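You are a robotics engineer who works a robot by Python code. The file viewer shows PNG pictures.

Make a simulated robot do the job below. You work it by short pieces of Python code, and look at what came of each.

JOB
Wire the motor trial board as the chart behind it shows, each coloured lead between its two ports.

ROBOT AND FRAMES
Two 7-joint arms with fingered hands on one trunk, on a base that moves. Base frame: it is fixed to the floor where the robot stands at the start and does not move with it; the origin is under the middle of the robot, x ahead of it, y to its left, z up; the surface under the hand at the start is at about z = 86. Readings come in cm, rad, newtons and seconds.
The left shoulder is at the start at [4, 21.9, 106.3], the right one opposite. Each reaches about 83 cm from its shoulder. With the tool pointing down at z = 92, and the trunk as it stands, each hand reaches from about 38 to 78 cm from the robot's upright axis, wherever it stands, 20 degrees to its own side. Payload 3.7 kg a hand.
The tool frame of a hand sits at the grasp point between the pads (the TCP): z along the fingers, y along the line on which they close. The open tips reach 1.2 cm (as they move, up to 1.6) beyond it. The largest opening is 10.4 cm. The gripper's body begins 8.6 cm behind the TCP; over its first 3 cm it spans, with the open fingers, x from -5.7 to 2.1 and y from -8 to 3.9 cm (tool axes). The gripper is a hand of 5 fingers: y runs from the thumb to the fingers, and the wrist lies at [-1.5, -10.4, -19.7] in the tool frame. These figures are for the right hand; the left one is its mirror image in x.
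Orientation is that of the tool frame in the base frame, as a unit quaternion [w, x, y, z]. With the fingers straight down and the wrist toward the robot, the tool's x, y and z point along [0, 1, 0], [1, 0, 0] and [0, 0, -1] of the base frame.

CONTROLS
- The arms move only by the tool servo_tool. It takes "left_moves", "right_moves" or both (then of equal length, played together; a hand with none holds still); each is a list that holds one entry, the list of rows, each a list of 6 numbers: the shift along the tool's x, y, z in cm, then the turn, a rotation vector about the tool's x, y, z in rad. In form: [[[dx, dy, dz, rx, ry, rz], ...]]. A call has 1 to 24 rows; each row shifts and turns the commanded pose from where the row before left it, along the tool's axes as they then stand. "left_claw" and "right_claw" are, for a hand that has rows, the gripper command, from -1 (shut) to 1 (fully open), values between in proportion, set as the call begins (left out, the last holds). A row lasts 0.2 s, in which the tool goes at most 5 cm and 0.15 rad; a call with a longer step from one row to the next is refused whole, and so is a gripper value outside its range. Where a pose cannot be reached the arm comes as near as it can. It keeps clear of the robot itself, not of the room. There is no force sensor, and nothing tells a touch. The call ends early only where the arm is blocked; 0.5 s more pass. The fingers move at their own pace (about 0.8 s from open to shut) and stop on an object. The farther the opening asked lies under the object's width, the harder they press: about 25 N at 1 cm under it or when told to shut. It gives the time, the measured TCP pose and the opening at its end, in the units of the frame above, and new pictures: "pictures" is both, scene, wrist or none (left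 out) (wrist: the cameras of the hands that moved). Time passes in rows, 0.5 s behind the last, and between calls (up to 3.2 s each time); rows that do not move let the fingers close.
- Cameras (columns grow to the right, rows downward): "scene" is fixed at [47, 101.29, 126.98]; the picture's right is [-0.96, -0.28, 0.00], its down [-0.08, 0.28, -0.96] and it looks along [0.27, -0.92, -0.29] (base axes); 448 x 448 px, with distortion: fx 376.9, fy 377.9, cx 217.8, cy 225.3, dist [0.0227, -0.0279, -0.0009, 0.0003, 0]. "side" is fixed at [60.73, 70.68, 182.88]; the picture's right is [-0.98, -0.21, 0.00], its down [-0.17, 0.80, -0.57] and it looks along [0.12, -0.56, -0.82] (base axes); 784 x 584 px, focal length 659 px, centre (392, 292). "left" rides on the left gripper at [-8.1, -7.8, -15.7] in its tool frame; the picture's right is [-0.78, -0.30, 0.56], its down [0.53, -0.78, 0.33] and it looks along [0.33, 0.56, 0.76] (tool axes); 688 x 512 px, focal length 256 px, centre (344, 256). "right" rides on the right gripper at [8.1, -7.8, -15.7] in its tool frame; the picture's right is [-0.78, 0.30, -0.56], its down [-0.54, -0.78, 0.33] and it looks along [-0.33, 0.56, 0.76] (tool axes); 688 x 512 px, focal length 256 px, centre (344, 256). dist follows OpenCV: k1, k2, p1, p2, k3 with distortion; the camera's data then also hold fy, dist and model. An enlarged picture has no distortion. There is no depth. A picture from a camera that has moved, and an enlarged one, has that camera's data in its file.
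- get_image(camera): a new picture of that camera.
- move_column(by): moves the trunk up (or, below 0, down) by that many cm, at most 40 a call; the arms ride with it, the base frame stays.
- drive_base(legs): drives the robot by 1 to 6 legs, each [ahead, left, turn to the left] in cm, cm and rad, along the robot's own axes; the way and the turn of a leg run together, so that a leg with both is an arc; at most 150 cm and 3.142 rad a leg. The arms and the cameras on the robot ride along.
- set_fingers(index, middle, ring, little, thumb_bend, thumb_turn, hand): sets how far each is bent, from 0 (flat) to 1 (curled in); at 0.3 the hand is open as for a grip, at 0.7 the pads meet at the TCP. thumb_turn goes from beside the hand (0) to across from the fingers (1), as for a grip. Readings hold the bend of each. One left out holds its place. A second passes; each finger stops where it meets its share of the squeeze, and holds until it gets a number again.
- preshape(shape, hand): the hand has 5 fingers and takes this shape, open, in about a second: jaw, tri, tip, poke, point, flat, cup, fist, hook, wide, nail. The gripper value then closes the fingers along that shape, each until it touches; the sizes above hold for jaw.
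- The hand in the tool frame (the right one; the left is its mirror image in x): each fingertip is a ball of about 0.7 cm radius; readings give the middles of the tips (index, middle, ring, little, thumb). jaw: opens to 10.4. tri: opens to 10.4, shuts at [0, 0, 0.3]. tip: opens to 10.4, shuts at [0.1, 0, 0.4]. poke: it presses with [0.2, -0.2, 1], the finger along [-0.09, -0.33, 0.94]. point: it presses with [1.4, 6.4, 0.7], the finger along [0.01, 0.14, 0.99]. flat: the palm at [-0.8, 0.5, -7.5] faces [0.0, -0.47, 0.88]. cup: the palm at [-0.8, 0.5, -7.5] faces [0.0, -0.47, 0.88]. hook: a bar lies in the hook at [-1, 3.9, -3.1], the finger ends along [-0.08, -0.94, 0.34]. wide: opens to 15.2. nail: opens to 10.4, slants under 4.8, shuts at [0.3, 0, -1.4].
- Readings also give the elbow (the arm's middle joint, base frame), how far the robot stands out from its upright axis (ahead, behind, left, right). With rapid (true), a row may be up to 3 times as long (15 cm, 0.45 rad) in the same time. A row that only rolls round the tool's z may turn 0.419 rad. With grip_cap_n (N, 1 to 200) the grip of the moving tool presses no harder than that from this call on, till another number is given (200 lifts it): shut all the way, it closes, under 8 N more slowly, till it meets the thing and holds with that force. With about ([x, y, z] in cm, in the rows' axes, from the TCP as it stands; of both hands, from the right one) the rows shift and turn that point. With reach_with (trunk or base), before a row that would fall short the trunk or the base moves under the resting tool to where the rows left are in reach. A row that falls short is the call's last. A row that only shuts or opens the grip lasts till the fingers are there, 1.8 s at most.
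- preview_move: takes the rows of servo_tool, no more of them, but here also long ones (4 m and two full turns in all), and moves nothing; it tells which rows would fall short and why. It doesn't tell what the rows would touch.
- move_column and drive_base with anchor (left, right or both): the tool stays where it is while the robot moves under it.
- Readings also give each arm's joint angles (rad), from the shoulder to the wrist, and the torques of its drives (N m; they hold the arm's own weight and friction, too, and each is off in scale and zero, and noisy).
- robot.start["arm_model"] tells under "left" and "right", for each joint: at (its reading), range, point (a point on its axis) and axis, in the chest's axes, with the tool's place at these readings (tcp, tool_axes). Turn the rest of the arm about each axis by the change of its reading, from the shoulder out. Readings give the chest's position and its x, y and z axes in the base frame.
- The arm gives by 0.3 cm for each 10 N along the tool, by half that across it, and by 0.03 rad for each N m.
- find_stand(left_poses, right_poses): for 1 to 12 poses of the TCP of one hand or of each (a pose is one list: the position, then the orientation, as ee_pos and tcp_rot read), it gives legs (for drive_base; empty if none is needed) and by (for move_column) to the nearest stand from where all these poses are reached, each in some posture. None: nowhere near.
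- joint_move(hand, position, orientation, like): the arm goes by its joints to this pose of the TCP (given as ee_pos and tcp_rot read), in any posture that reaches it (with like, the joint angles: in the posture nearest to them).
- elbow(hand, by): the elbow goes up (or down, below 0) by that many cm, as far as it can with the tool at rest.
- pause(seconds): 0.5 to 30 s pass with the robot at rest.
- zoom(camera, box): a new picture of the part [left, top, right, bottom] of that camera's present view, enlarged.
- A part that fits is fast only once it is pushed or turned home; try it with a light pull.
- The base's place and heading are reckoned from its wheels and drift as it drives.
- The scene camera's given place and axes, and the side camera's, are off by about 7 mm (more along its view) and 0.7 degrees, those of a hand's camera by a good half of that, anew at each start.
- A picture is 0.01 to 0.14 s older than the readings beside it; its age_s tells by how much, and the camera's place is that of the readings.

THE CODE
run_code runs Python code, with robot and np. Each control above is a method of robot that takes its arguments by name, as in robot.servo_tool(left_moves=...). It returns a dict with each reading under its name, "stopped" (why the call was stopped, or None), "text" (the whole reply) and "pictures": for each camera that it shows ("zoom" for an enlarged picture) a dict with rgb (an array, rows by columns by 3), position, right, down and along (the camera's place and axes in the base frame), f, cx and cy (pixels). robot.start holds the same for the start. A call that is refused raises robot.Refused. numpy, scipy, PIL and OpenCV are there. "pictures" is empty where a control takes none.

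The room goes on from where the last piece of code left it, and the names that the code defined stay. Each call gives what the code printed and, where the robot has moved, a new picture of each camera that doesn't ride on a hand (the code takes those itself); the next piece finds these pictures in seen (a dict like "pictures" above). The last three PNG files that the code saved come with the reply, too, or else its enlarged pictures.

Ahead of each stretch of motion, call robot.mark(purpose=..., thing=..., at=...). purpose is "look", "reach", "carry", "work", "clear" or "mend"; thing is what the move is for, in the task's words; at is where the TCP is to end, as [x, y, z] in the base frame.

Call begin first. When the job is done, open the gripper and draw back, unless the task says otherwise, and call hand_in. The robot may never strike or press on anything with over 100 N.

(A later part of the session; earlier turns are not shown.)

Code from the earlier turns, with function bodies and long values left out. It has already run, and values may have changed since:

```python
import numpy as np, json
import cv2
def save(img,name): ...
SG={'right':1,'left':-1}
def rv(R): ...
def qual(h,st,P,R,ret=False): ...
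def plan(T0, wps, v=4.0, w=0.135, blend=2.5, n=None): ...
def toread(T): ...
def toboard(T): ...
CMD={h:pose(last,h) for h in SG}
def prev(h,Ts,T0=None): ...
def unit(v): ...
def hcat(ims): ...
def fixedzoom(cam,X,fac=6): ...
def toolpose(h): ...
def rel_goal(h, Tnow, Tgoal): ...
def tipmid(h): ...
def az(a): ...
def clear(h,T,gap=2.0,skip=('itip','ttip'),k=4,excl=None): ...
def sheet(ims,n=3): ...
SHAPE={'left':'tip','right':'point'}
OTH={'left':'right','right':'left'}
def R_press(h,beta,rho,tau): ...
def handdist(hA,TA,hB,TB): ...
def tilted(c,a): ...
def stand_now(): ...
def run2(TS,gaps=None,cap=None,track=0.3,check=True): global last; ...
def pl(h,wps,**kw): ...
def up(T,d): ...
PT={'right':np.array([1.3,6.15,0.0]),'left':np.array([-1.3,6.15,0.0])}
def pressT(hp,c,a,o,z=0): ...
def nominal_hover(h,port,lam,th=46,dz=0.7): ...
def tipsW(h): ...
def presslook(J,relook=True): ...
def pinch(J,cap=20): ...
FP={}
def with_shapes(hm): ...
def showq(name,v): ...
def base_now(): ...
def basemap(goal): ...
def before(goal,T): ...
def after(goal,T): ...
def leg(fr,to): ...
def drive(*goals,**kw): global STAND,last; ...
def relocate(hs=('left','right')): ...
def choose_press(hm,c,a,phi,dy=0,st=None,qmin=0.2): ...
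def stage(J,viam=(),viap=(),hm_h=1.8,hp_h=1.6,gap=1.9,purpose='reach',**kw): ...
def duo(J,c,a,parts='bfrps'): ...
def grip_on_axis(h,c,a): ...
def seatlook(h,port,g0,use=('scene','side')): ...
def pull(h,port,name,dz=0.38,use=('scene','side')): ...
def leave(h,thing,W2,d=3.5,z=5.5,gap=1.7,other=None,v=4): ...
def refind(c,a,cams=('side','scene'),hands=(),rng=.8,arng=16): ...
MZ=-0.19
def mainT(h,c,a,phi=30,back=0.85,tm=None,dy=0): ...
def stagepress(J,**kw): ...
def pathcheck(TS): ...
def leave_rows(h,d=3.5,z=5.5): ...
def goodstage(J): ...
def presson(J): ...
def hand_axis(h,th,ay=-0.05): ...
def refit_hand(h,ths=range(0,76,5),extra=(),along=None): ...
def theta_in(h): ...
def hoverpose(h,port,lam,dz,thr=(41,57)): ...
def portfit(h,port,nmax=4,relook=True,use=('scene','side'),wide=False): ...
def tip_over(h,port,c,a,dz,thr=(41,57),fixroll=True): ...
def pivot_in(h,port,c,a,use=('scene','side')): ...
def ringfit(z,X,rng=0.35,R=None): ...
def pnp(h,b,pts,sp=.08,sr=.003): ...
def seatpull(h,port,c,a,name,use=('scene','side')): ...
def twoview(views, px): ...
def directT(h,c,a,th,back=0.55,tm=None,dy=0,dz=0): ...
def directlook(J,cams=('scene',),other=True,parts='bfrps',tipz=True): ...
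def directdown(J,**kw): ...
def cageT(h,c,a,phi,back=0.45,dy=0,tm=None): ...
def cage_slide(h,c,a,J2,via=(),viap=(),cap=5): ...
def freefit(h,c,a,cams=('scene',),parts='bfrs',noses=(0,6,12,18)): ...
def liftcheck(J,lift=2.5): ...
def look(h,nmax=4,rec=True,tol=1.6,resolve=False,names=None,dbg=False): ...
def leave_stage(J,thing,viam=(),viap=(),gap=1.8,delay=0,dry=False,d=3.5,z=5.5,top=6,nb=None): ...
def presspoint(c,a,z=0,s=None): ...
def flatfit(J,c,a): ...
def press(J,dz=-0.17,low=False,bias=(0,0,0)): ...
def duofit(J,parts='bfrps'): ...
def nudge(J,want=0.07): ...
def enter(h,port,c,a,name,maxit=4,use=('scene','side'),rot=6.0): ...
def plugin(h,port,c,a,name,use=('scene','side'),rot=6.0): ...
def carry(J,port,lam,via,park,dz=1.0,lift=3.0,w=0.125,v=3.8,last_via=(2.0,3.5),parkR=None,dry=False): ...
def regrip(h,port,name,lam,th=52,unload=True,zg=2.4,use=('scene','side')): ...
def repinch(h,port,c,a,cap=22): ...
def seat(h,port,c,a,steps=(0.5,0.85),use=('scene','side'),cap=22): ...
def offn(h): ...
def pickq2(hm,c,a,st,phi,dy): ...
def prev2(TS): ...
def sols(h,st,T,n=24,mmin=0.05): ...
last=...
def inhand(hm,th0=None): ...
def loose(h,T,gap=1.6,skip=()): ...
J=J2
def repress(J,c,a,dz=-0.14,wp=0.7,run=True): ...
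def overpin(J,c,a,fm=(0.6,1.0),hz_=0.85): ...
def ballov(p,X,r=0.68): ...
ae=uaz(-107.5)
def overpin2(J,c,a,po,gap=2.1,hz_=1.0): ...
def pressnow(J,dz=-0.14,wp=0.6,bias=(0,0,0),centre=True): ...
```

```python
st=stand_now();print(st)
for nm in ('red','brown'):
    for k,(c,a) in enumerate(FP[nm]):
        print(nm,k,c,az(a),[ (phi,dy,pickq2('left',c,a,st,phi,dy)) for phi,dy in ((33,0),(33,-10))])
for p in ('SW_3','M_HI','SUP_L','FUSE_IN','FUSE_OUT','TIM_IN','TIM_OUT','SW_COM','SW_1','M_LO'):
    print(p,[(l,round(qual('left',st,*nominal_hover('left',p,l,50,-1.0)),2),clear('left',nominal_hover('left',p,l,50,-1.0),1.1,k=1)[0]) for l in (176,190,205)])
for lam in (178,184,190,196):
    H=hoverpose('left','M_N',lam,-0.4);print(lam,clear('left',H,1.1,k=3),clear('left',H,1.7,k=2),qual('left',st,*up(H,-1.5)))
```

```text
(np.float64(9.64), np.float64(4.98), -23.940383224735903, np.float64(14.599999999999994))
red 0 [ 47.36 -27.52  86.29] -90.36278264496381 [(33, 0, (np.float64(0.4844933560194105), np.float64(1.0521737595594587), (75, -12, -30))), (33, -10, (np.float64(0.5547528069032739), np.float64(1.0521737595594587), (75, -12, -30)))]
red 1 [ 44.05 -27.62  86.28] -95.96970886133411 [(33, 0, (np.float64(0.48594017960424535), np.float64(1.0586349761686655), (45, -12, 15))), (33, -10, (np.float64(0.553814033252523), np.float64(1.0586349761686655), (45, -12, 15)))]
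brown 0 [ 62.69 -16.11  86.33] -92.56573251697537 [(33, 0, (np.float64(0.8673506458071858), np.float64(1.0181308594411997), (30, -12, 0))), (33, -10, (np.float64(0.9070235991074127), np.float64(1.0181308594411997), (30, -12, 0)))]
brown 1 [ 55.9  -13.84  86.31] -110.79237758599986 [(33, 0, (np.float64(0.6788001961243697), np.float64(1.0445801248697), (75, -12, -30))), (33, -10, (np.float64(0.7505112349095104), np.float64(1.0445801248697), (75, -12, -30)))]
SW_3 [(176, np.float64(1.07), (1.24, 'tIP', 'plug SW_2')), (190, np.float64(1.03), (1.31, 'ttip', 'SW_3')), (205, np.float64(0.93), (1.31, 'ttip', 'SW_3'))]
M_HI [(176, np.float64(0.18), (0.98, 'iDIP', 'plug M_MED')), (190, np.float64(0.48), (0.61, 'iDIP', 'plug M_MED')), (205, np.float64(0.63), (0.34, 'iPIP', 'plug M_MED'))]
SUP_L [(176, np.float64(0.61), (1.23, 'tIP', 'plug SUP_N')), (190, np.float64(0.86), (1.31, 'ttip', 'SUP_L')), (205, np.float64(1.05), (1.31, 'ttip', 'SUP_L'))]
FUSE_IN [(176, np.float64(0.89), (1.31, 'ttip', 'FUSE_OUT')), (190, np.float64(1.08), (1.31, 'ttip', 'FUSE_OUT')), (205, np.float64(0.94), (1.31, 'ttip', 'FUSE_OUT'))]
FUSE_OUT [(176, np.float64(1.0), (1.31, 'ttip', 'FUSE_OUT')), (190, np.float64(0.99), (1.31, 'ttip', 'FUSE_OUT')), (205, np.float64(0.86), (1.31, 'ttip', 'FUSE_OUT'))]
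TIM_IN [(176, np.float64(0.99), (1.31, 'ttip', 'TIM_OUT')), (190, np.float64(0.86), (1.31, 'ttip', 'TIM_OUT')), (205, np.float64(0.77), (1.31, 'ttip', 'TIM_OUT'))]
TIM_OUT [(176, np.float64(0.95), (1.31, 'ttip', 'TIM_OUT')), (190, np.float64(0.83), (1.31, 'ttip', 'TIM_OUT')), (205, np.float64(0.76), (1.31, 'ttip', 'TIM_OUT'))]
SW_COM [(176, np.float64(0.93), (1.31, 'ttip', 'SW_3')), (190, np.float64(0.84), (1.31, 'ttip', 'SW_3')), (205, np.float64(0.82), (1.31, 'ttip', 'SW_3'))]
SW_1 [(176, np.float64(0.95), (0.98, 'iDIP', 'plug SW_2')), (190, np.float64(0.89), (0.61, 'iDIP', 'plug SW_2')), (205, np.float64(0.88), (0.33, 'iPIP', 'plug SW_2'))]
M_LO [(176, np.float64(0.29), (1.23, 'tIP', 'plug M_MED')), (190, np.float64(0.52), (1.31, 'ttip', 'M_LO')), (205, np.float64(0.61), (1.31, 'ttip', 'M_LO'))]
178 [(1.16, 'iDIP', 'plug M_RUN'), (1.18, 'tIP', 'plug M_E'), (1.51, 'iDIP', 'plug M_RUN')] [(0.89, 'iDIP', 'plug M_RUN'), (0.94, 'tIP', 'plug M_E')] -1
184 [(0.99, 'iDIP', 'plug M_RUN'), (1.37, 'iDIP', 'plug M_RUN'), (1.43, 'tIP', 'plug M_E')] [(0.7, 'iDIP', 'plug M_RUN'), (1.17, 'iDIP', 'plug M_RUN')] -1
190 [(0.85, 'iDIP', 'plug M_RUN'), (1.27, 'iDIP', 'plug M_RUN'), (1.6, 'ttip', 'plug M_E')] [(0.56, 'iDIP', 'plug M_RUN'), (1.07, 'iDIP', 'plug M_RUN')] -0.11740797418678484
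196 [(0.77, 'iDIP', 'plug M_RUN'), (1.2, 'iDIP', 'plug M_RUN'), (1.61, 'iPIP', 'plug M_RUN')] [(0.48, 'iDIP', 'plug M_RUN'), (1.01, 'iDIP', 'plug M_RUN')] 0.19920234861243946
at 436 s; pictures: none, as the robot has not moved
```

```python
def qb(h,T,st=None): return qual(h,st or stand_now(),*toread(T))
for lam in (196,202,208):
    H=hoverpose('left','M_N',lam,-0.4);print(lam,clear('left',H,1.1,k=2),clear('left',H,1.7,k=2),[round(qb('left',up(H,-1.5),(*st[:3],dz)),2) for dz in (14.6,10,5,0)])
    carry(J,'M_N',lam,via=[((71,26,99),0.45),((82,29,100),0.85)],park=None,dry=True)
```

```text
196 [(0.77, 'iDIP', 'plug M_RUN'), (1.2, 'iDIP', 'plug M_RUN')] [(0.48, 'iDIP', 'plug M_RUN'), (1.01, 'iDIP', 'plug M_RUN')] [np.float64(0.19), np.float64(0.31), np.float64(0.37), np.float64(0.38)]
clear at seat [(0.66, 'iDIP', 'plug M_RUN'), (0.76, 'iDIP', 'plug M_RUN'), (1.03, 'ttip', 'M_LO')] q 0.22
rows 15
  hands apart min [9.6 2.7] at [0 0] room {'left': ((1.15, 'iDIP', 'plug M_RUN'), 14)}
not run
202 [(0.71, 'iDIP', 'plug M_RUN'), (1.16, 'iDIP', 'plug M_RUN')] [(0.44, 'iDIP', 'plug M_RUN'), (0.98, 'iDIP', 'plug M_RUN')] [np.float64(0.35), np.float64(0.44), np.float64(0.5), np.float64(0.5)]
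clear at seat [(0.61, 'iDIP', 'plug M_RUN'), (0.71, 'iDIP', 'plug M_RUN'), (0.76, 'iPIP', 'plug M_RUN')] q 0.37
rows 15
  hands apart min [9.6 2.7] at [0 0] room {'left': ((1.11, 'iDIP', 'plug M_RUN'), 14)}
not run
208 [(0.72, 'iDIP', 'plug M_RUN'), (1.1, 'iPIP', 'plug M_RUN')] [(0.49, 'iDIP', 'plug M_RUN'), (1.01, 'iDIP', 'plug M_RUN')] [np.float64(0.45), np.float64(0.53), np.float64(0.58), np.float64(0.59)]
clear at seat [(0.41, 'iPIP', 'plug M_RUN'), (0.62, 'iDIP', 'plug M_RUN'), (0.72, 'iDIP', 'plug M_RUN')] q 0.46
rows 14
  hands apart min [9.6 2.8] at [0 0] room {'left': ((1.12, 'iDIP', 'plug M_RUN'), 13)}
not run
at 436 s; pictures: scene, side
```

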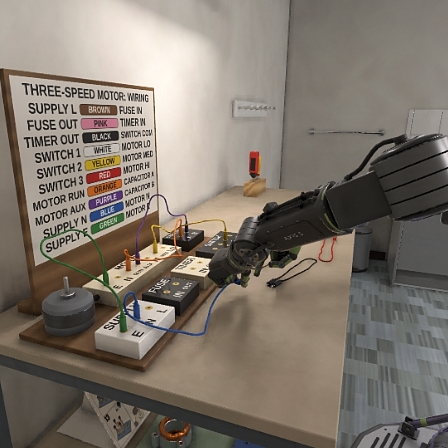

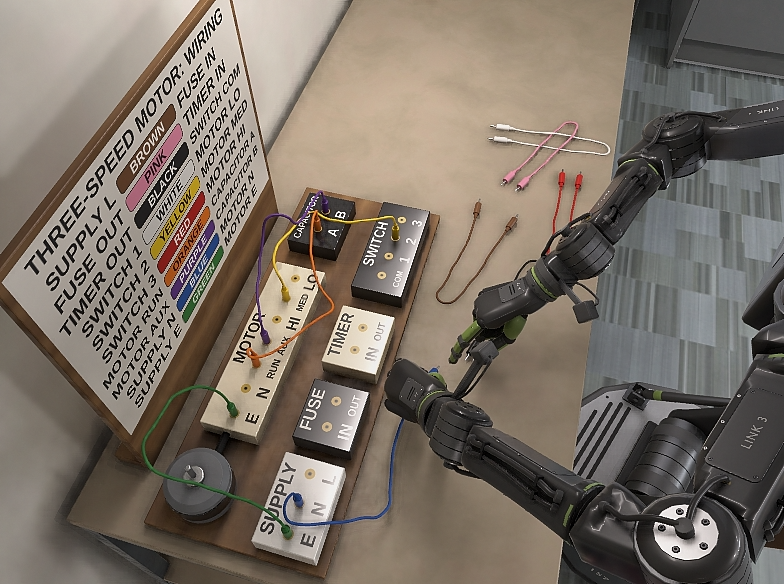

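```python
def choose2(hm,c,a,phi=33,dy=0,skip=(),st=None,show=5,gap=2.0):
    hp=OTH[hm];sv=dict(SHAPE);with_shapes(hm);Tm=mainT(hm,c,a,phi,dy=dy);Rn=toboard(CMD[hp])[1];out=[];s=SG[hp];p=presspoint(c,a,-0.1)
    Q=(lambda h,T:qb(h,T)) if st is None else (lambda h,T:qual(h,st,*T))
    for beta in s*np.arange(-45,136,15):
        cross=abs(np.sin(np.radians(beta-az(a))))
        if cross<0.6: continue
        for tau in(-30,-15,0,15,30):
            for rho in(-12,-4):
                R=R_press(hp,beta,rho,tau);T=(p-R@PT[hp],R);d1,d2=handdist(hm,Tm,hp,T)
                if d1<2.5 or d2<0.9: continue
                e=min(clear(hp,T,k=1)[0][0],(loose(hp,T,skip=skip) or [[9]])[0][0])
                if e<0.3: continue
                m=Q(hp,T)
                if m<0.08: continue
                out.append((round(0.03*min(d1,8)+0.1*min(d2,1.8)+0.15*min(e,1.2)+0.8*min(cross,.95)+min(m,.4)-0.004*abs(tau)-0.08*np.linalg.norm(rv(Rn.T@T[1])),2),(int(beta),rho,tau),round(float(m),2),e,round(float(cross),2)))
    out.sort(reverse=True);print('main q %.2f'%Q(hm,Tm),clear(hm,Tm,gap,k=1),loose(hm,Tm,gap,skip=skip)[:1]);[print('  ',o) for o in out[:show]];SHAPE.update(sv)
    return out[0][1] if out else None
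c,a=FP['brown'][0]
po=choose2('left',c,a,skip=('blue',('brown',0)))
JB=dict(hm='left',c=c,a=a,phi=33,dy=0,name='brown lead',side=0.0,po=po)
Tp=pressT('right',c,a,po);Pk=up(Tp,[-4,-4,9]);Cp=toboard(CMD['right'])
if carry(J,'M_N',202,via=[((71,26,99),0.45),((82,29,100),0.85)],park=None,dry=True) is not None: print(Pk[0]-Cp[0])
```

```text
main q 0.85 [(1.45, 'iDIP', 'table')] [(3.17, 'tIP', 'brown', 1)]
   (np.float64(1.71), (15, -12, 0), 0.88, 1.18, 0.95)
   (np.float64(1.66), (15, -4, 0), 0.92, 1.81, 0.95)
   (np.float64(1.62), (30, -4, 0), 0.95, 1.28, 0.84)
   (np.float64(1.61), (15, -4, 15), 0.98, 1.01, 0.95)
   (np.float64(1.61), (0, -12, 0), 0.78, 1.38, 1.0)
clear at seat [(0.61, 'iDIP', 'plug M_RUN'), (0.7, 'iDIP', 'plug M_RUN'), (0.75, 'iPIP', 'plug M_RUN')] q 0.37
rows 15
  hands apart min [9.6 2.7] at [0 0] room {'left': ((1.11, 'iDIP', 'plug M_RUN'), 14)}
not run
[ -3.1  -42.08   4.69]
at 436 s; pictures: scene, side
```

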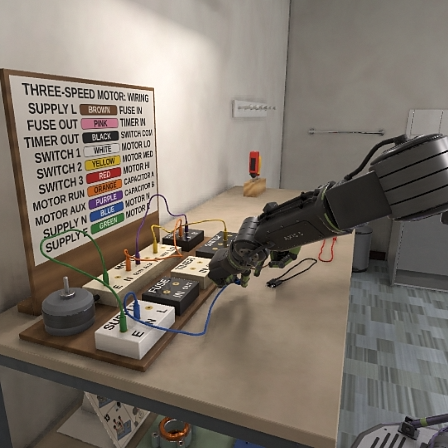

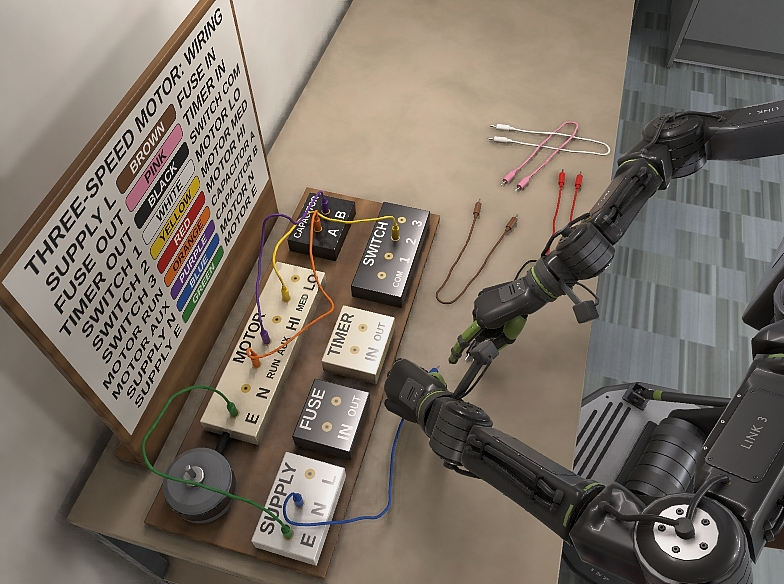

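```python
sols('right',stand_now(),Tp,n=12,mmin=0.1)
print(prev('right',pl('right',[Pk,up(Tp,3),up(Tp,-0.2)]))[:200])
if carry(J,'M_N',202,via=[((71,26,99),0.45),((82,29,100),0.85)],park=Pk[0]-Cp[0],parkR=Pk[1]):
    c,a,im=portfit('left','M_N');save(im,'a.png')
```

```text
[ 1.54  0.52 -2.14  1.64  0.4  -0.39  1.38] elbow [ 32. -36. 119.] 0.42
    [ 1.12  0.62 -1.54  1.64  0.69 -0.61  0.67] elbow [ 28. -39. 109.] 0.87
    [ 0.71  0.5  -0.94  1.64  0.68 -0.87  0.21] elbow [ 23. -36. 100.] 0.87
    [ 0.45  0.22 -0.47  1.64  0.55 -1.1  -0.18] elbow [ 19. -28.  94.] 0.62
    [ 0.35 -0.13 -0.09  1.64  0.35 -1.27 -0.56] elbow [ 17. -18.  92.] 0.27
    [ 1.54  0.52 -2.14  1.64 -2.74  0.39 -1.77] elbow [ 32. -36. 119.] 0.12
    [ 1.12  0.62 -1.54  1.64 -2.45  0.61 -2.48] elbow [ 28. -39. 109.] 0.41
every row is in reach
right fingertips at the last pose, as now bent (base frame): [[62.8, -17.5, 86.7], [55.7, -21.8, 90.9], [55.8, -23.5, 91.4], [56.0, -24.7, 91.8], [59.2, -18.2, 88.7]]
clear at seat [(0.61, 'iDIP', 'plug M_RUN'), (0.7, 'iDIP', 'plug M_RUN'), (0.75, 'iPIP', 'plug M_RUN')] q 0.37
rows 15
  hands apart min [10.9  4.6] at [0 0] room {'left': ((1.11, 'iDIP', 'plug M_RUN'), 14), 'right': ((5.79, 'mDIP', 'table'), 0)}
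left t 439.7 at [91.68 31.63 94.99] err [-0.06 -0.25 -0.11] [-0.05  0.07  0.04] gap 0.17 q [ 1.21  1.05 -1.28  0.81  2.01 -0.58 -1.55] chest z 120.71
right t 439.7 at [ 53.37 -24.62  94.57] err [ 0.05 -0.04 -0.04] [0.14 0.23 0.4 ] gap 9.58 q [ 1.26  0.83 -1.47  1.9   0.92 -0.74  0.57] chest z 120.71
tips [-0.05  0.82  0.51] [ 0.12 -1.28  0.32] apart 2.12
look left 3 -> 4 shift [ 0.04 -0.05  0.18] [-0.1   0.24 -0.14] rms 0.81
in hand [-0.4  -0.13  0.69] [-0.61 -0.08  0.79] th 52 off [-0.14  0.14 -0.1 ] along 0.47 [0.85 0.62 0.34] 
 tip-port [-0.19 -0.17  0.85] axis [-0.    0.02 -1.  ]
at 440 s; pictures: scene, side, a.png
```

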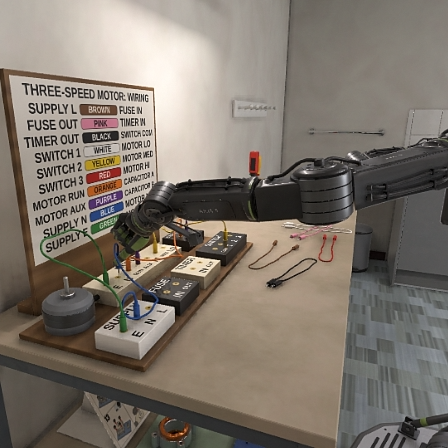

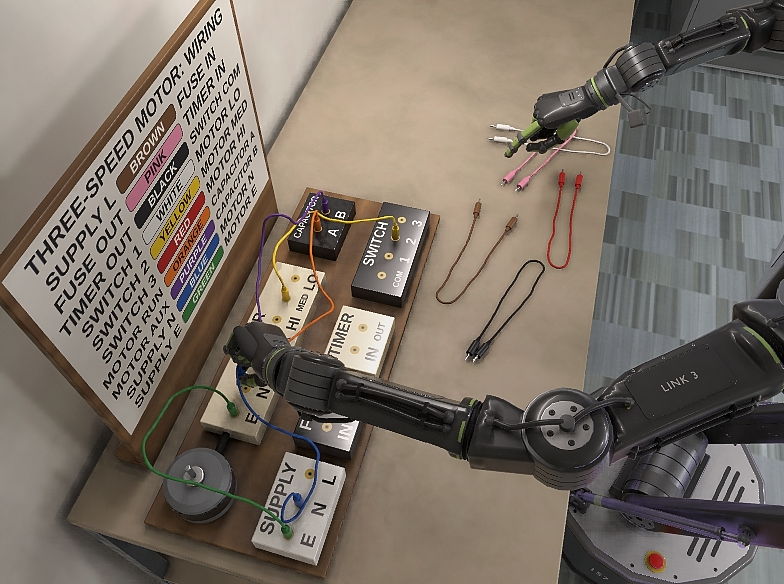

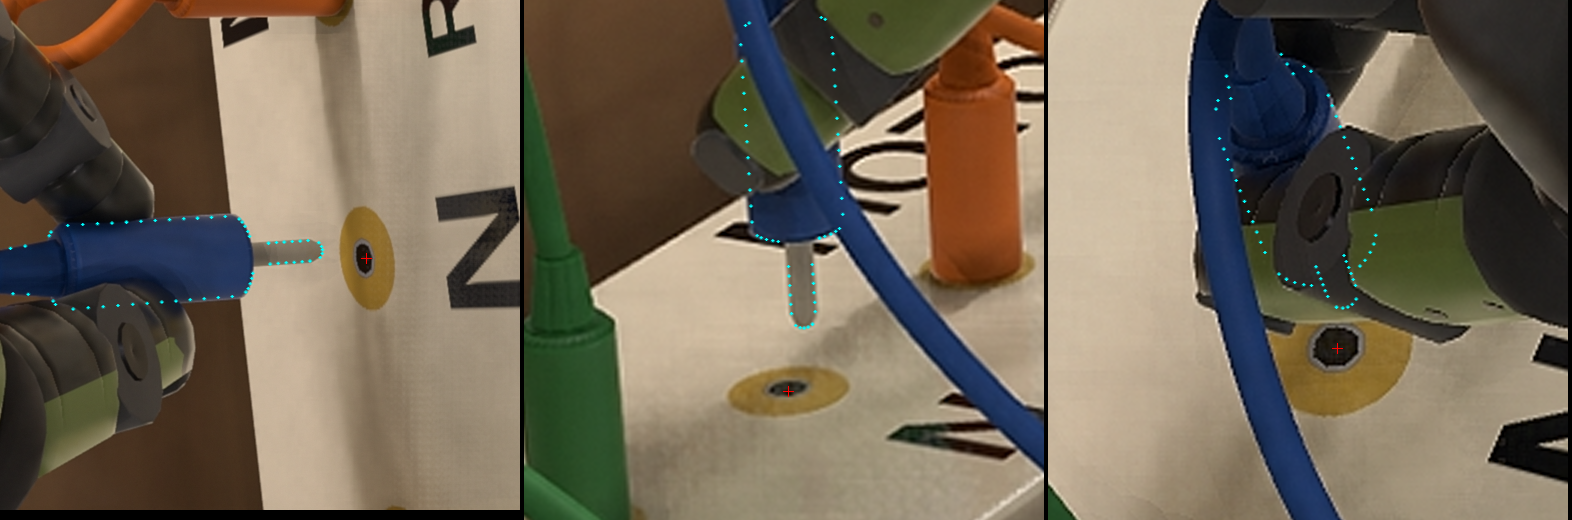

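```python
ok,c,a,ims=enter('left','M_N',c,a,'blue lead');print(ok,offn('left'));save(sheet(ims[-2:],1),'a.png')
```

```text
left t 440.5 at [91.86 31.94 94.32] err [-0.05 -0.03 -0.09] [-0.03  0.05  0.03] gap 0.17 q [ 1.19  1.03 -1.26  0.78  2.03 -0.59 -1.6 ] chest z 120.71
look left 2 -> 4 shift [-0.04 -0.02  0.01] [-0.09 -0.21 -0.08] rms 0.59
in hand [-0.37 -0.11  0.74] [-0.62 -0.09  0.78] th 52 off [-0.11  0.16 -0.06] along 0.49 [0.82 0.69 0.39] 
 tip-port [-0.04  0.15  0.18] axis [-0.    0.02 -1.  ]
left t 441.2 at [91.88 31.84 94.47] err [-0.06 -0.01  0.04] [0.14 0.09 0.21] gap 0.17 q [ 1.2   1.03 -1.26  0.78  2.02 -0.59 -1.59] chest z 120.71
look left 2 -> 4 shift [ 0.15 -0.    0.07] [-0.06 -0.18 -0.12] rms 0.53
in hand [-0.38 -0.12  0.73] [-0.61 -0.09  0.78] th 52 off [-0.11  0.16 -0.07] along 0.49 [0.87 0.67 0.36] 
 tip-port [0.   0.02 0.34] axis [ 0.    0.02 -1.  ]
left t 442.1 at [91.89 31.86 93.74] err [-0.05  0.02  0.09] [ 0.06 -0.04  0.17] gap 0.17 q [ 1.18  1.02 -1.24  0.76  2.04 -0.58 -1.62] chest z 120.53
look left 2 -> 4 shift [ 0.05 -0.03  0.03] [-0.15 -0.14 -0.26] rms 0.58
in hand [-0.34 -0.11  0.72] [-0.62 -0.1   0.78] th 51 off [-0.09  0.17 -0.05] along 0.46 [0.75 0.69 0.46] 
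 tip-port [ 0.    0.02 -0.32] axis [-0.01  0.03 -1.  ]
True -0.10174788535805487
at 442 s; pictures: scene, side, a.png
```

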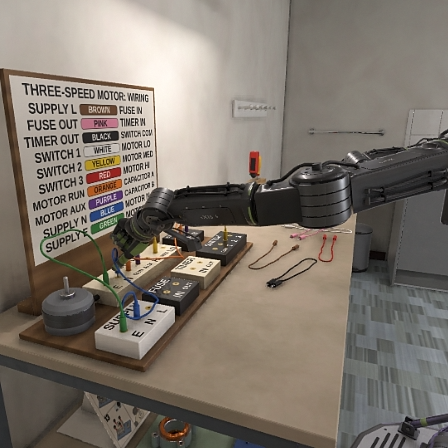

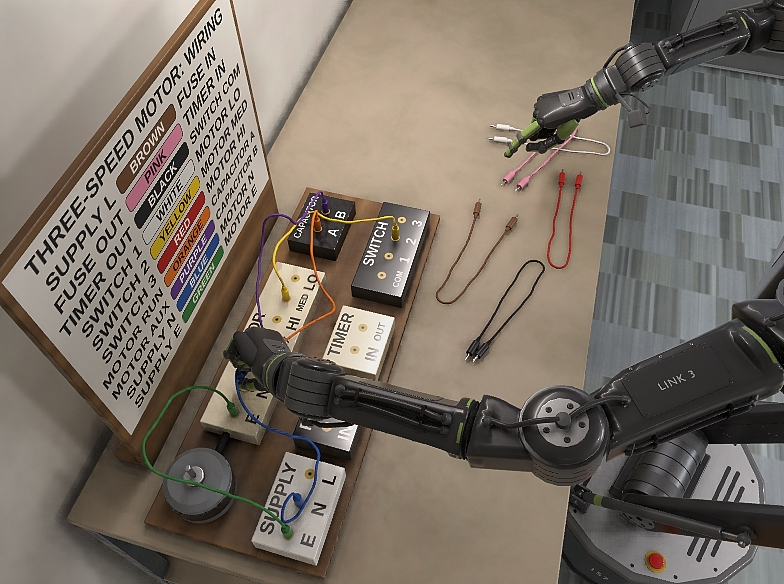

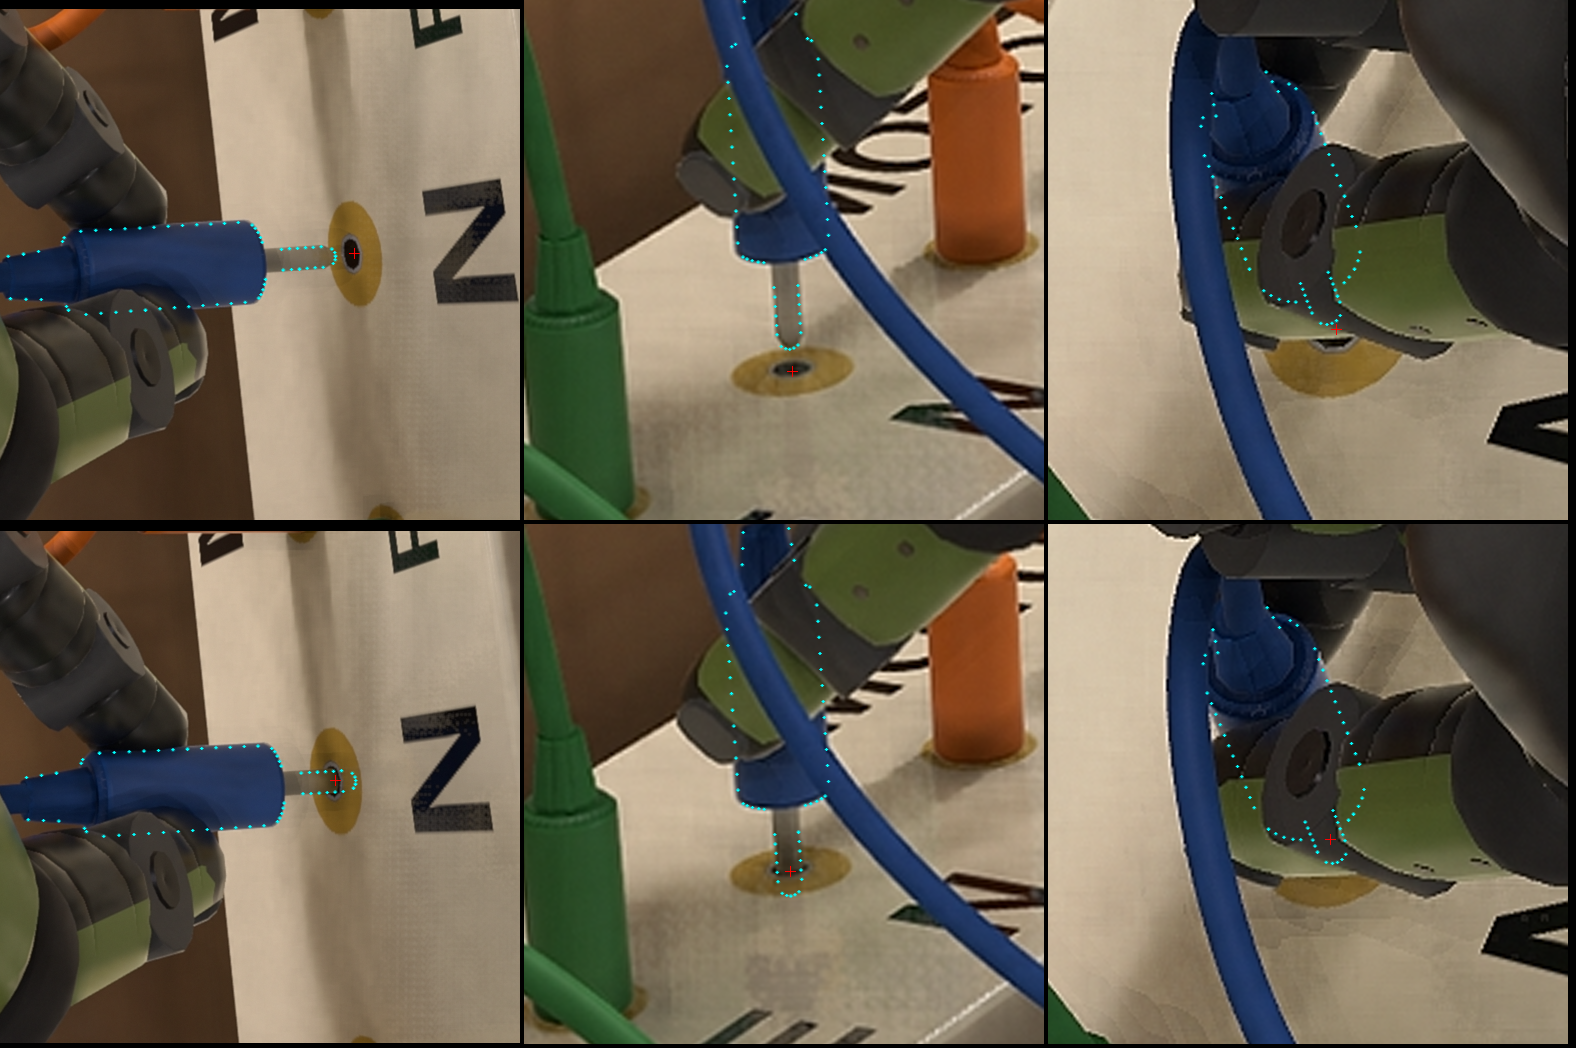

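```python
ok,c,a=seatpull('left','M_N',c,a,'blue lead')
```

```text
left t 443.2 at [91.81 31.84 93.03] err [-0.04 -0.18  0.96] [-0.37 -0.52  0.26] gap 0.11 q [ 1.14  1.01 -1.21  0.74  2.06 -0.57 -1.66] chest z 120.66
look left 3 -> 4 shift [ 0.16 -0.17  0.08] [-0.13  0.19 -0.1 ] rms 1.01
  gap 0.41 top leans [ 2. -2.] [0.75 0.66 0.43] off [-0.07 -0.14 -0.  ] along 0.33 read-cmd [-0.04 -0.18  0.96] fgap 0.11
left t 444.1 at [91.73 31.76 92.23] err [ 0.03 -0.44  1.01] [-0.57 -0.82  0.31] gap 0.08 q [ 1.12  1.01 -1.19  0.73  2.08 -0.56 -1.68] chest z 120.67
look left 3 -> 3 shift [ 0.01 -0.04 -0.06] [ 0.04  0.08 -0.2 ] rms 0.56
  gap 0.02 top leans [ 0.8 -1.8] [0.77 0.61 0.52] off [ 0.02 -0.1  -0.  ] along 0.23 read-cmd [ 0.03 -0.44  1.01] fgap 0.08
  force [ 2.28 -1.7  16.17]
left t 444.9 at [91.64 31.82 92.52] err [-0.14  0.08 -0.24] [-0.13  0.15  0.24] gap 0.05 q [ 1.14  1.02 -1.22  0.76  2.04 -0.57 -1.63] chest z 120.68
look left 2 -> 4 shift [ 0.28 -0.09 -0.16] [-0.01  0.23 -0.07] rms 1.23
  gap -0.00 top leans [ 0.6 -1.9] [0.77 0.68 0.48] off [ 0.02 -0.17 -0.01] along 0.36 read-cmd [-0.14  0.08 -0.24] fgap 0.05
gap -0.00 ['CAP_B', 'M_AUX', 'M_RUN', 'CAP_A', 'SUP_E', 'M_E', 'SW_2', 'M_MED', 'SUP_N', 'M_N']
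at 445 s; pictures: scene, side, a.png
```

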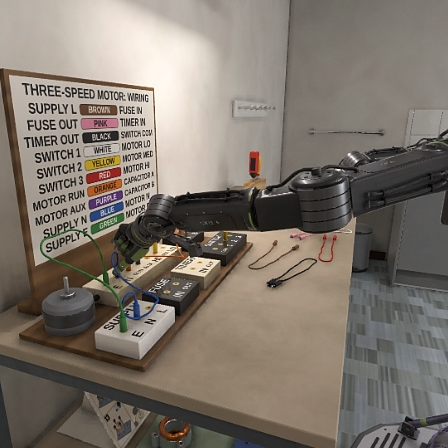

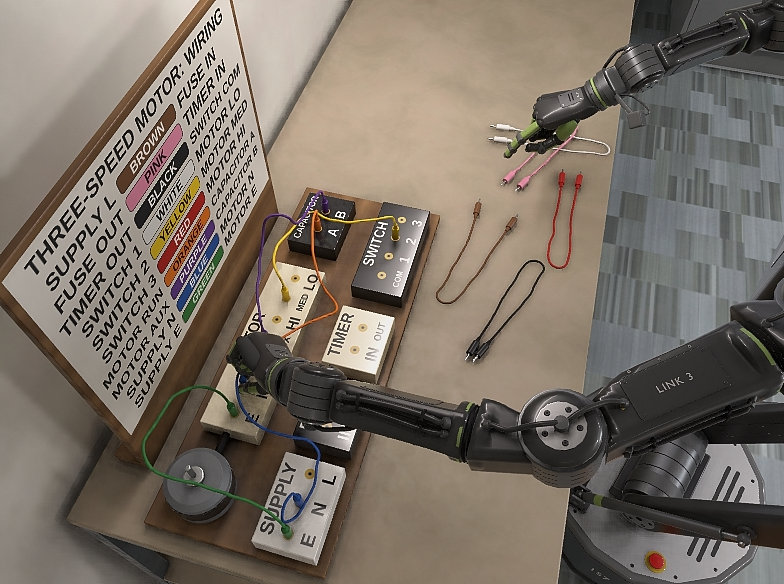

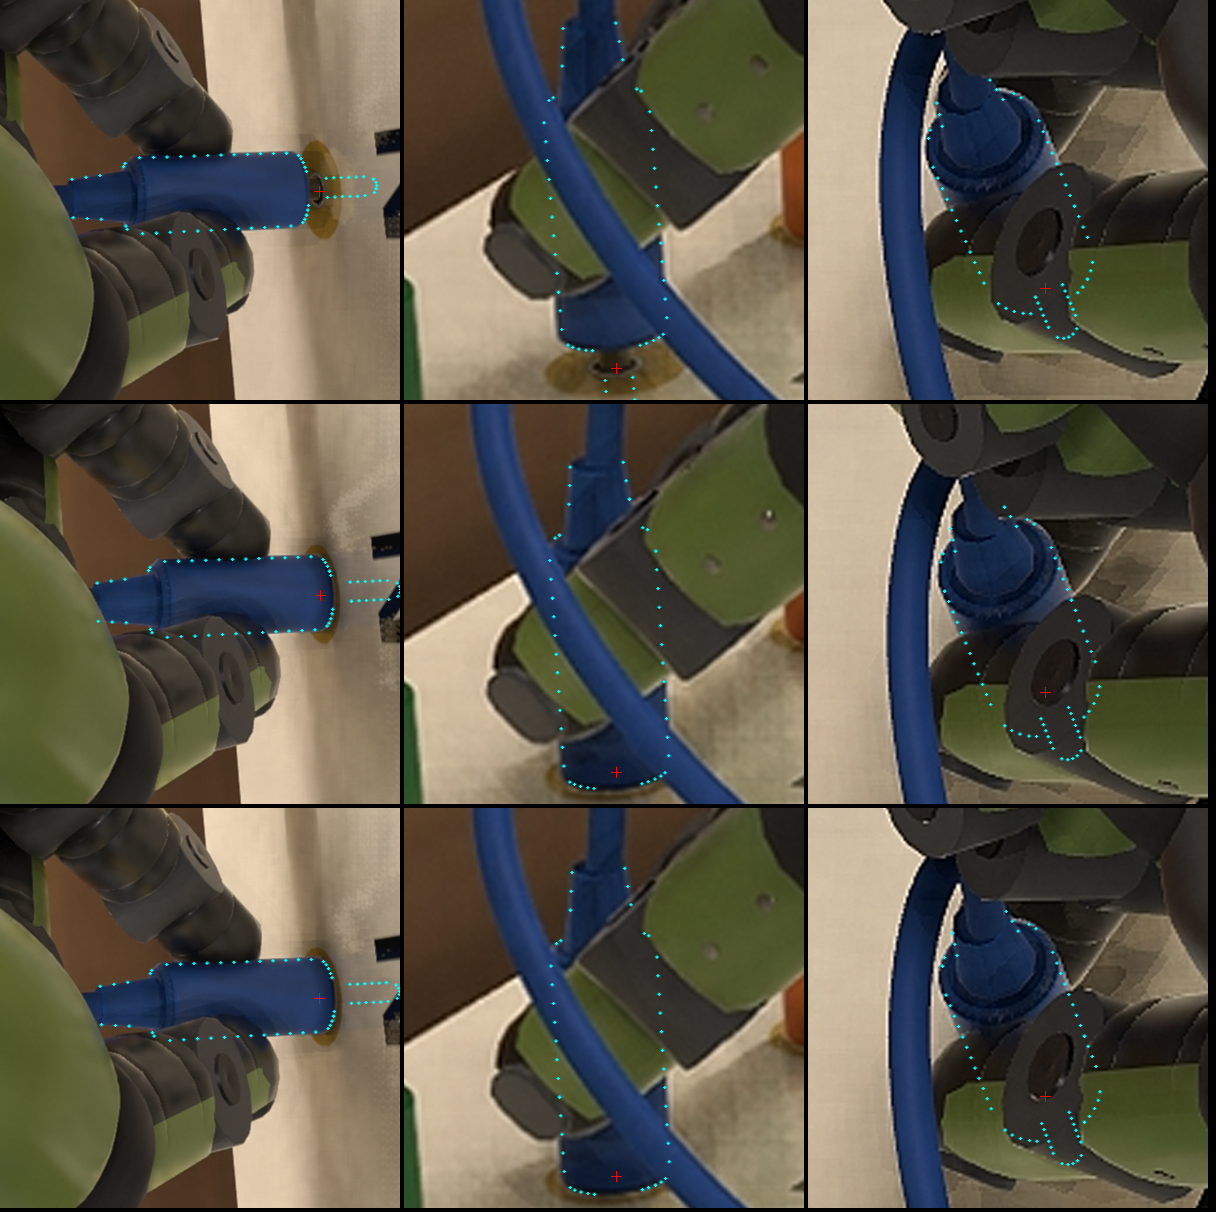

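```python
def press2(J,dz=-0.14,wp=0.6,bias=(0,0,0)):
    hm=J['hm'];hp=OTH[hm];cm,am,_=J['fit'][hm];cp,ap,ip=J['fit'][hp];im0=cv2.imread('a.png')[...,::-1]
    if np.linalg.norm(cp-cm)>0.5 or abs(ap@am)<0.99 or ip[0]<0.35: print('fits differ');cp,ap=cm,am
    Tm=mainT(hm,cm,am,J['phi'],back=0.82,tm=tipmid(hm),dy=J['dy']);Tm=up(Tm,Tm[1][:,1]*J.get('side',0));gm=rel_goal(hm,toolpose(hm),Tm)
    d=wp*presspoint(cp,ap,dz)+(1-wp)*presspoint(cm,am,dz)-tipsW(hp)[0]+bias;gp=up(toboard(CMD[hp]),d);print('presser by',d)
    robot.mark(purpose='work',thing=J['name'],at=Tm[0].tolist())
    run2({hm:[toread(up(gm,z)) for z in(1.3,0.6,0.15,0,0,0)],hp:[toread(up(gp,z)) for z in(min(1.4,-d[2]),min(1.0,-d[2]),0.72,0.48,0.24,0)]},track=0)
    J['tilt']=tilted(cm,am);presslook(J);im1=cv2.imread('a.png')[...,::-1]
    cc,aa,im=freefit(hm,*J['tilt'],cams=('scene',));J['free']=(cc,aa);save(sheet([im0,im1],1),'a.png')
def tipped(J):
    cc,aa=J['free'];return -np.degrees(np.arcsin(aa[2]))>11 and np.linalg.norm(cc-J['tilt'][0])<0.2
J=JB
ok=leave_stage(J,'blue lead',viam=[((76,16,101),0.35),((65,-6,97),0.8)],gap=1.95,delay=6)
if ok and goodstage(J): press2(J);print(tipped(J))
```

```text
hands apart min [6.9 1.8] at [17 17] room {'left': ((0.16, 'ttip', 'plug M_N'), 0), 'right': ((3.21, 'mDIP', 'table'), 18)}
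left t 449.8 at [ 62.87 -14.31  89.12] err [-0.13  0.13  0.12] [-0.17  0.18 -0.15] gap 2.0 q [ 0.99  0.56 -1.32  1.73  0.38 -1.06  1.88] chest z 120.81
right t 449.8 at [ 57.24 -20.63  87.13] err [-0.05 -0.08 -0.08] [-0.14  0.21 -0.04] gap 9.58 q [ 1.13  0.61 -1.5   1.69  0.69 -0.68  0.67] chest z 120.81
look right 0 -> 0 shift [ 0.   -0.05 -0.  ] [0. 0. 0.] rms 0.00
look left 4 -> 4 shift [-0.11  0.08  0.07] [ 0.06  0.02 -0.15] rms 0.89
left [ 62.72 -16.1   86.34] -93.7 [0.52]
right [ 62.55 -16.3   86.33] -93.2 [0.66]
presser by [-0.   -0.08 -1.63]
left t 451.3 at [ 63.02 -14.72  87.34] err [ 0.01 -0.04  0.05] [0.07 0.12 0.15] gap 2.0 q [ 0.97  0.54 -1.33  1.68  0.35 -1.01  1.87] chest z 120.81
right t 451.3 at [ 57.33 -20.63  85.5 ] err [ 0.05  0.03 -0.05] [-0.2  -0.2  -0.21] gap 0.0 q [ 1.09  0.6  -1.5   1.66  0.66 -0.65  0.67] chest z 120.81
look right 0 -> 0 shift [ 0.   -0.05 -0.  ] [0. 0. 0.] rms 0.00
look left 4 -> 4 shift [-0.06  0.05 -0.02] [-0.02  0.05 -0.2 ] rms 0.52
plug [ 62.87 -16.24  86.72] az -99.9 [0.55] | axis - tips [ 0.27 -0.07  0.07] along 0.60 yaw -6.0 presser [ 0.26 -0.24  0.88]
[ 62.87 -16.24  86.71] az -99.6 nose 17.1 [0.59 0.73] axis-tips [ 0.27 -0.07  0.07] along 0.61
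True
at 451 s; pictures: scene, side, a.png
```

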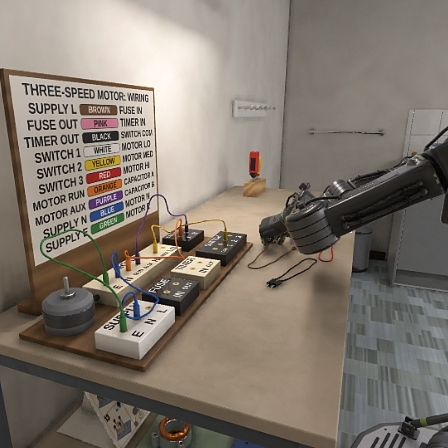

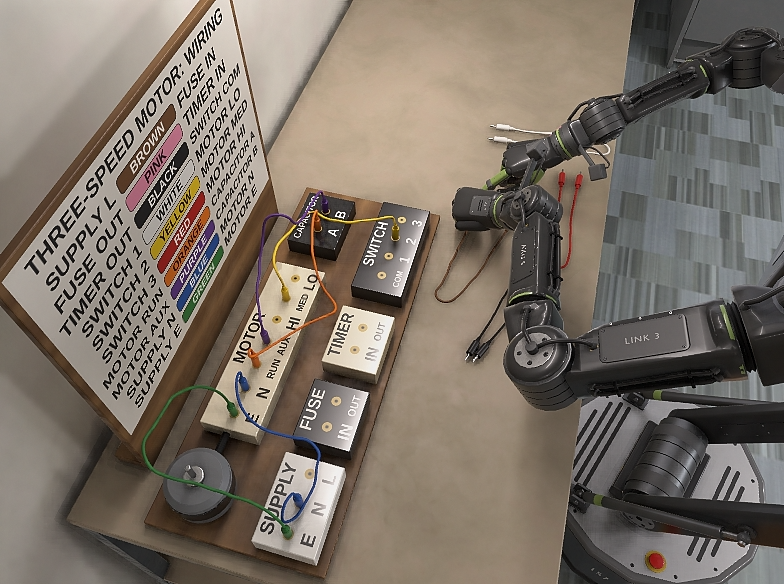

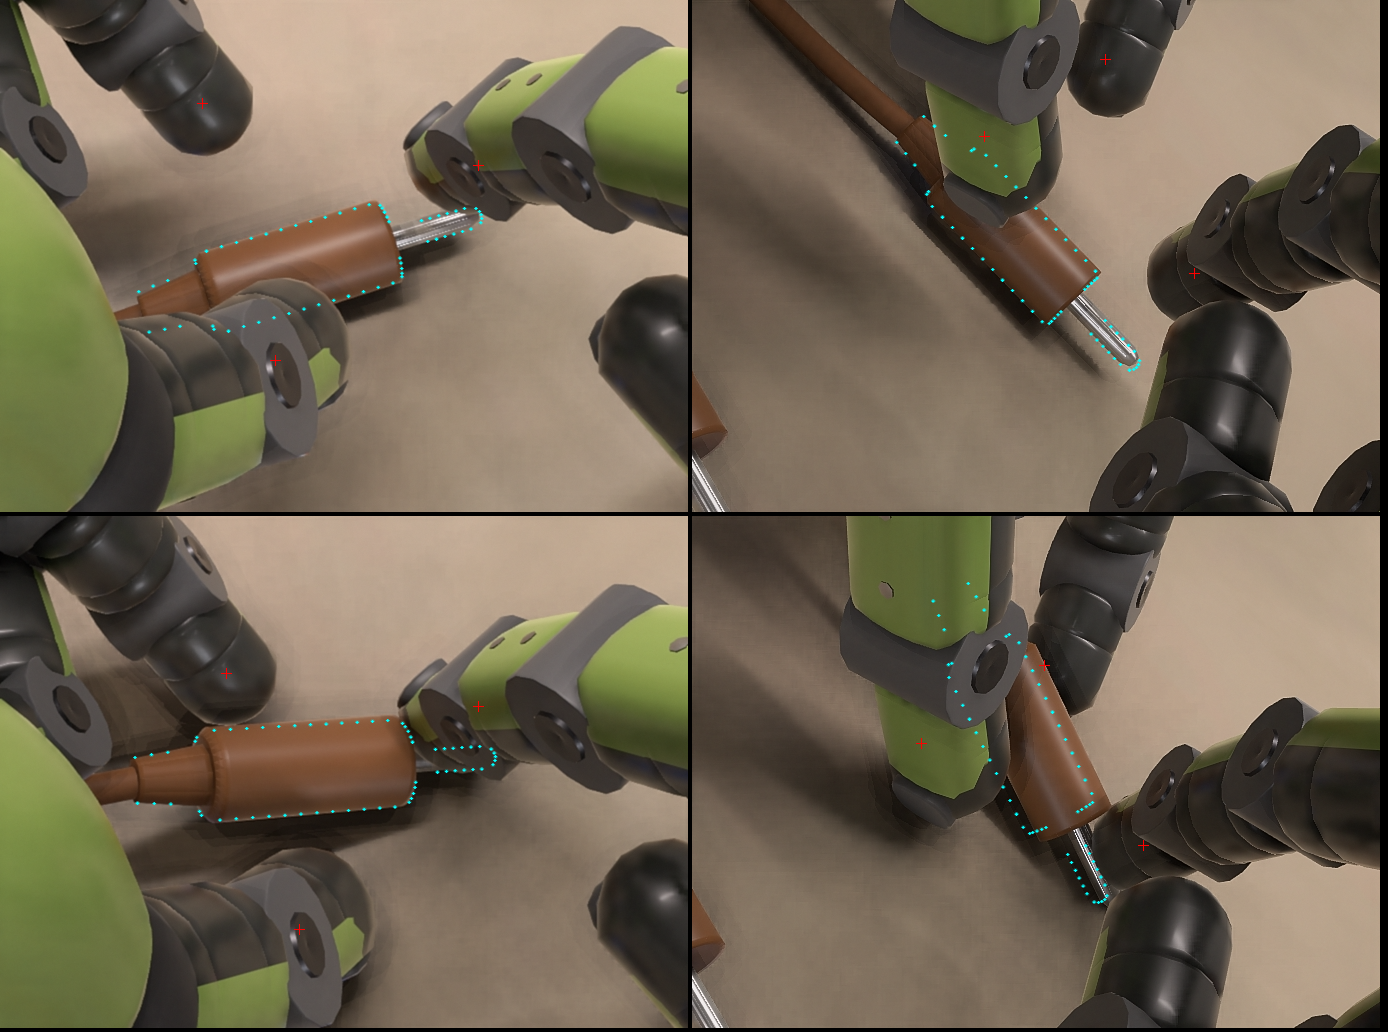

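```python
robot.mark(purpose='reach',thing='brown lead',at=toboard(CMD['left'])[0].tolist())
if pinch(J):
    ok,im=liftcheck(J);print(ok)
    zs=fixedzoom('side',np.array([81,39,92.]),4);zc=fixedzoom('scene',np.array([81,39,92.]),4)
    save(hcat([im,zs['rgb'],zc['rgb']]),'a.png')
```

```text
left t 452.8 at [ 63.04 -14.71  87.31] err [ 0.03 -0.03  0.02] [0.07 0.12 0.15] gap 0.52 q [ 0.97  0.54 -1.33  1.68  0.35 -1.01  1.87] chest z 120.81
tips [-0.15  0.92  0.37] [ 0.03 -0.98  0.29] apart 1.91
left t 453.9 at [ 62.83 -14.71  89.82] err [-0.18 -0.04  0.03] [0.05 0.09 0.07] gap 0.52 q [ 1.02  0.56 -1.33  1.73  0.4  -1.06  1.87] chest z 120.83
right t 453.9 at [ 55.08 -21.3   89.84] err [-0.12 -0.07  0.29] [-0.24 -0.04 -0.05] gap 0.0 q [ 1.16  0.69 -1.49  1.81  0.71 -0.73  0.69] chest z 120.83
tips [-0.12  0.98  0.36] [ 0.03 -0.98  0.29] apart 1.97
in hand [-0.46  0.15  0.72] [-0.62 -0.06  0.78] th 52 along 0.56 [0.59]
True
at 454 s; pictures: scene, side, a.png
```

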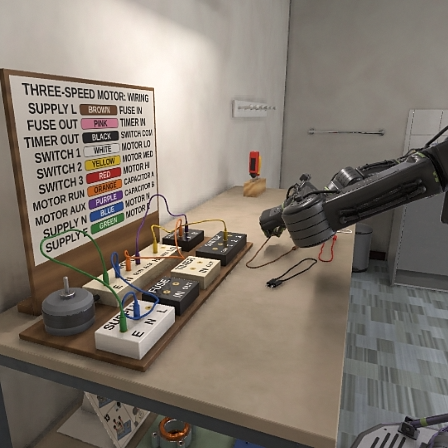

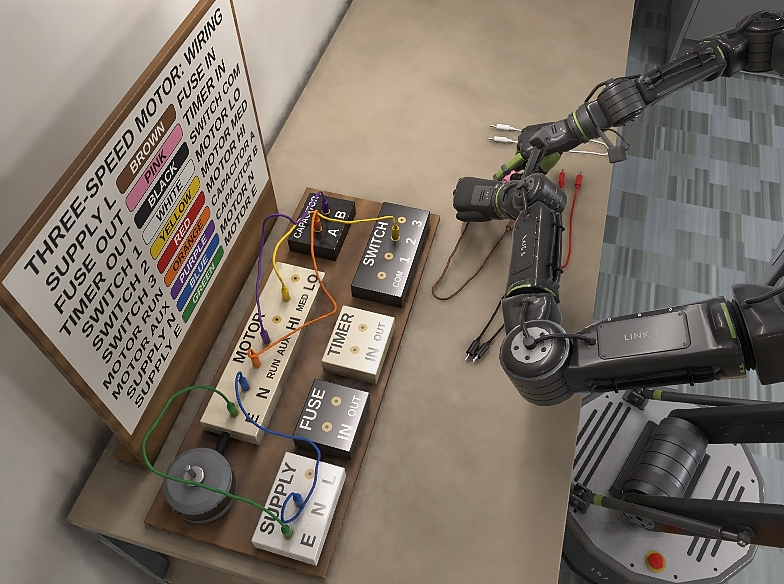

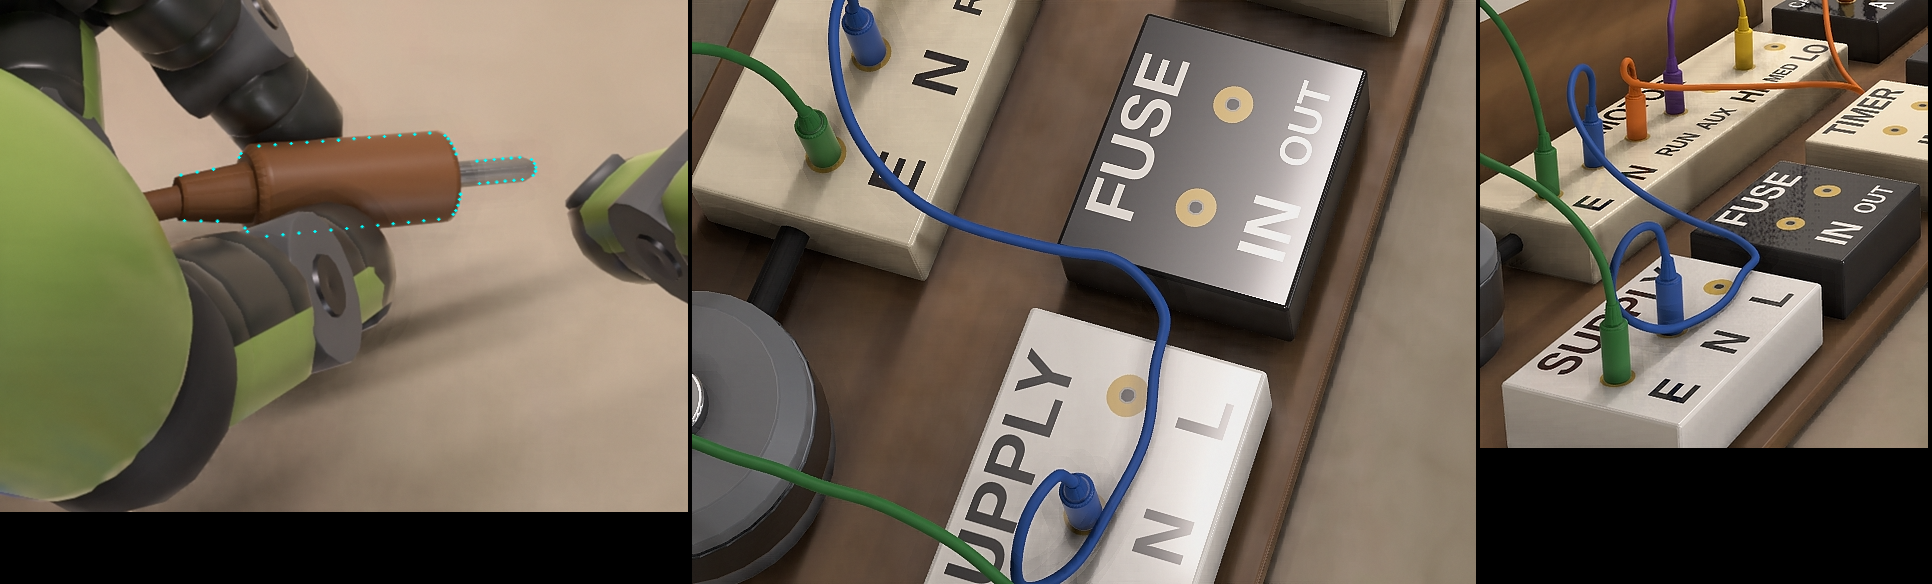

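```python
if carry(J,'FUSE_IN',190,via=[((62,-2,98),0.2),((64,15,99),0.55),((70,30,99),0.85)],park=[-4,2,5]):
    c,a,im=portfit('left','FUSE_IN');save(im,'a.png');print(offn('left'))
```

```text
clear at seat [(1.02, 'ttip', 'FUSE_OUT'), (1.26, 'itip', 'FUSE_OUT'), (2.22, 'iDIP', 'FUSE_OUT')] q 1.01
rows 18
  hands apart min [7.8 2.5] at [0 0] room {'left': ((3.42, 'ttip', 'FUSE_OUT'), 17), 'right': ((8.06, 'mDIP', 'table'), 0)}
left t 458.3 at [77.94 35.53 94.88] err [-0.17  0.2  -0.18] [-0.16  0.12  0.11] gap 0.52 q [ 1.21  1.54 -1.52  1.42  2.41 -0.49 -1.88] chest z 120.86
right t 458.3 at [ 51.16 -19.05  94.44] err [-0.02  0.2  -0.11] [-0.24 -0.04 -0.05] gap 0.0 q [ 1.2   0.76 -1.44  2.04  0.72 -0.89  0.78] chest z 120.86
tips [-0.12  0.98  0.36] [ 0.03 -0.98  0.29] apart 1.97
look left 5 -> 5 shift [ 0.14  0.05 -0.02] [ 0.   -0.03 -0.1 ] rms 0.43
in hand [-0.47  0.14  0.74] [-0.62 -0.07  0.78] th 51 off [-0.06  0.19 -0.03] along 0.58 [0.75 0.67 0.3 ] 
 tip-port [-0.09 -0.01  0.81] axis [-0.01  0.01 -1.  ]
-0.06882175346433606
at 458 s; pictures: scene, side, a.png
```

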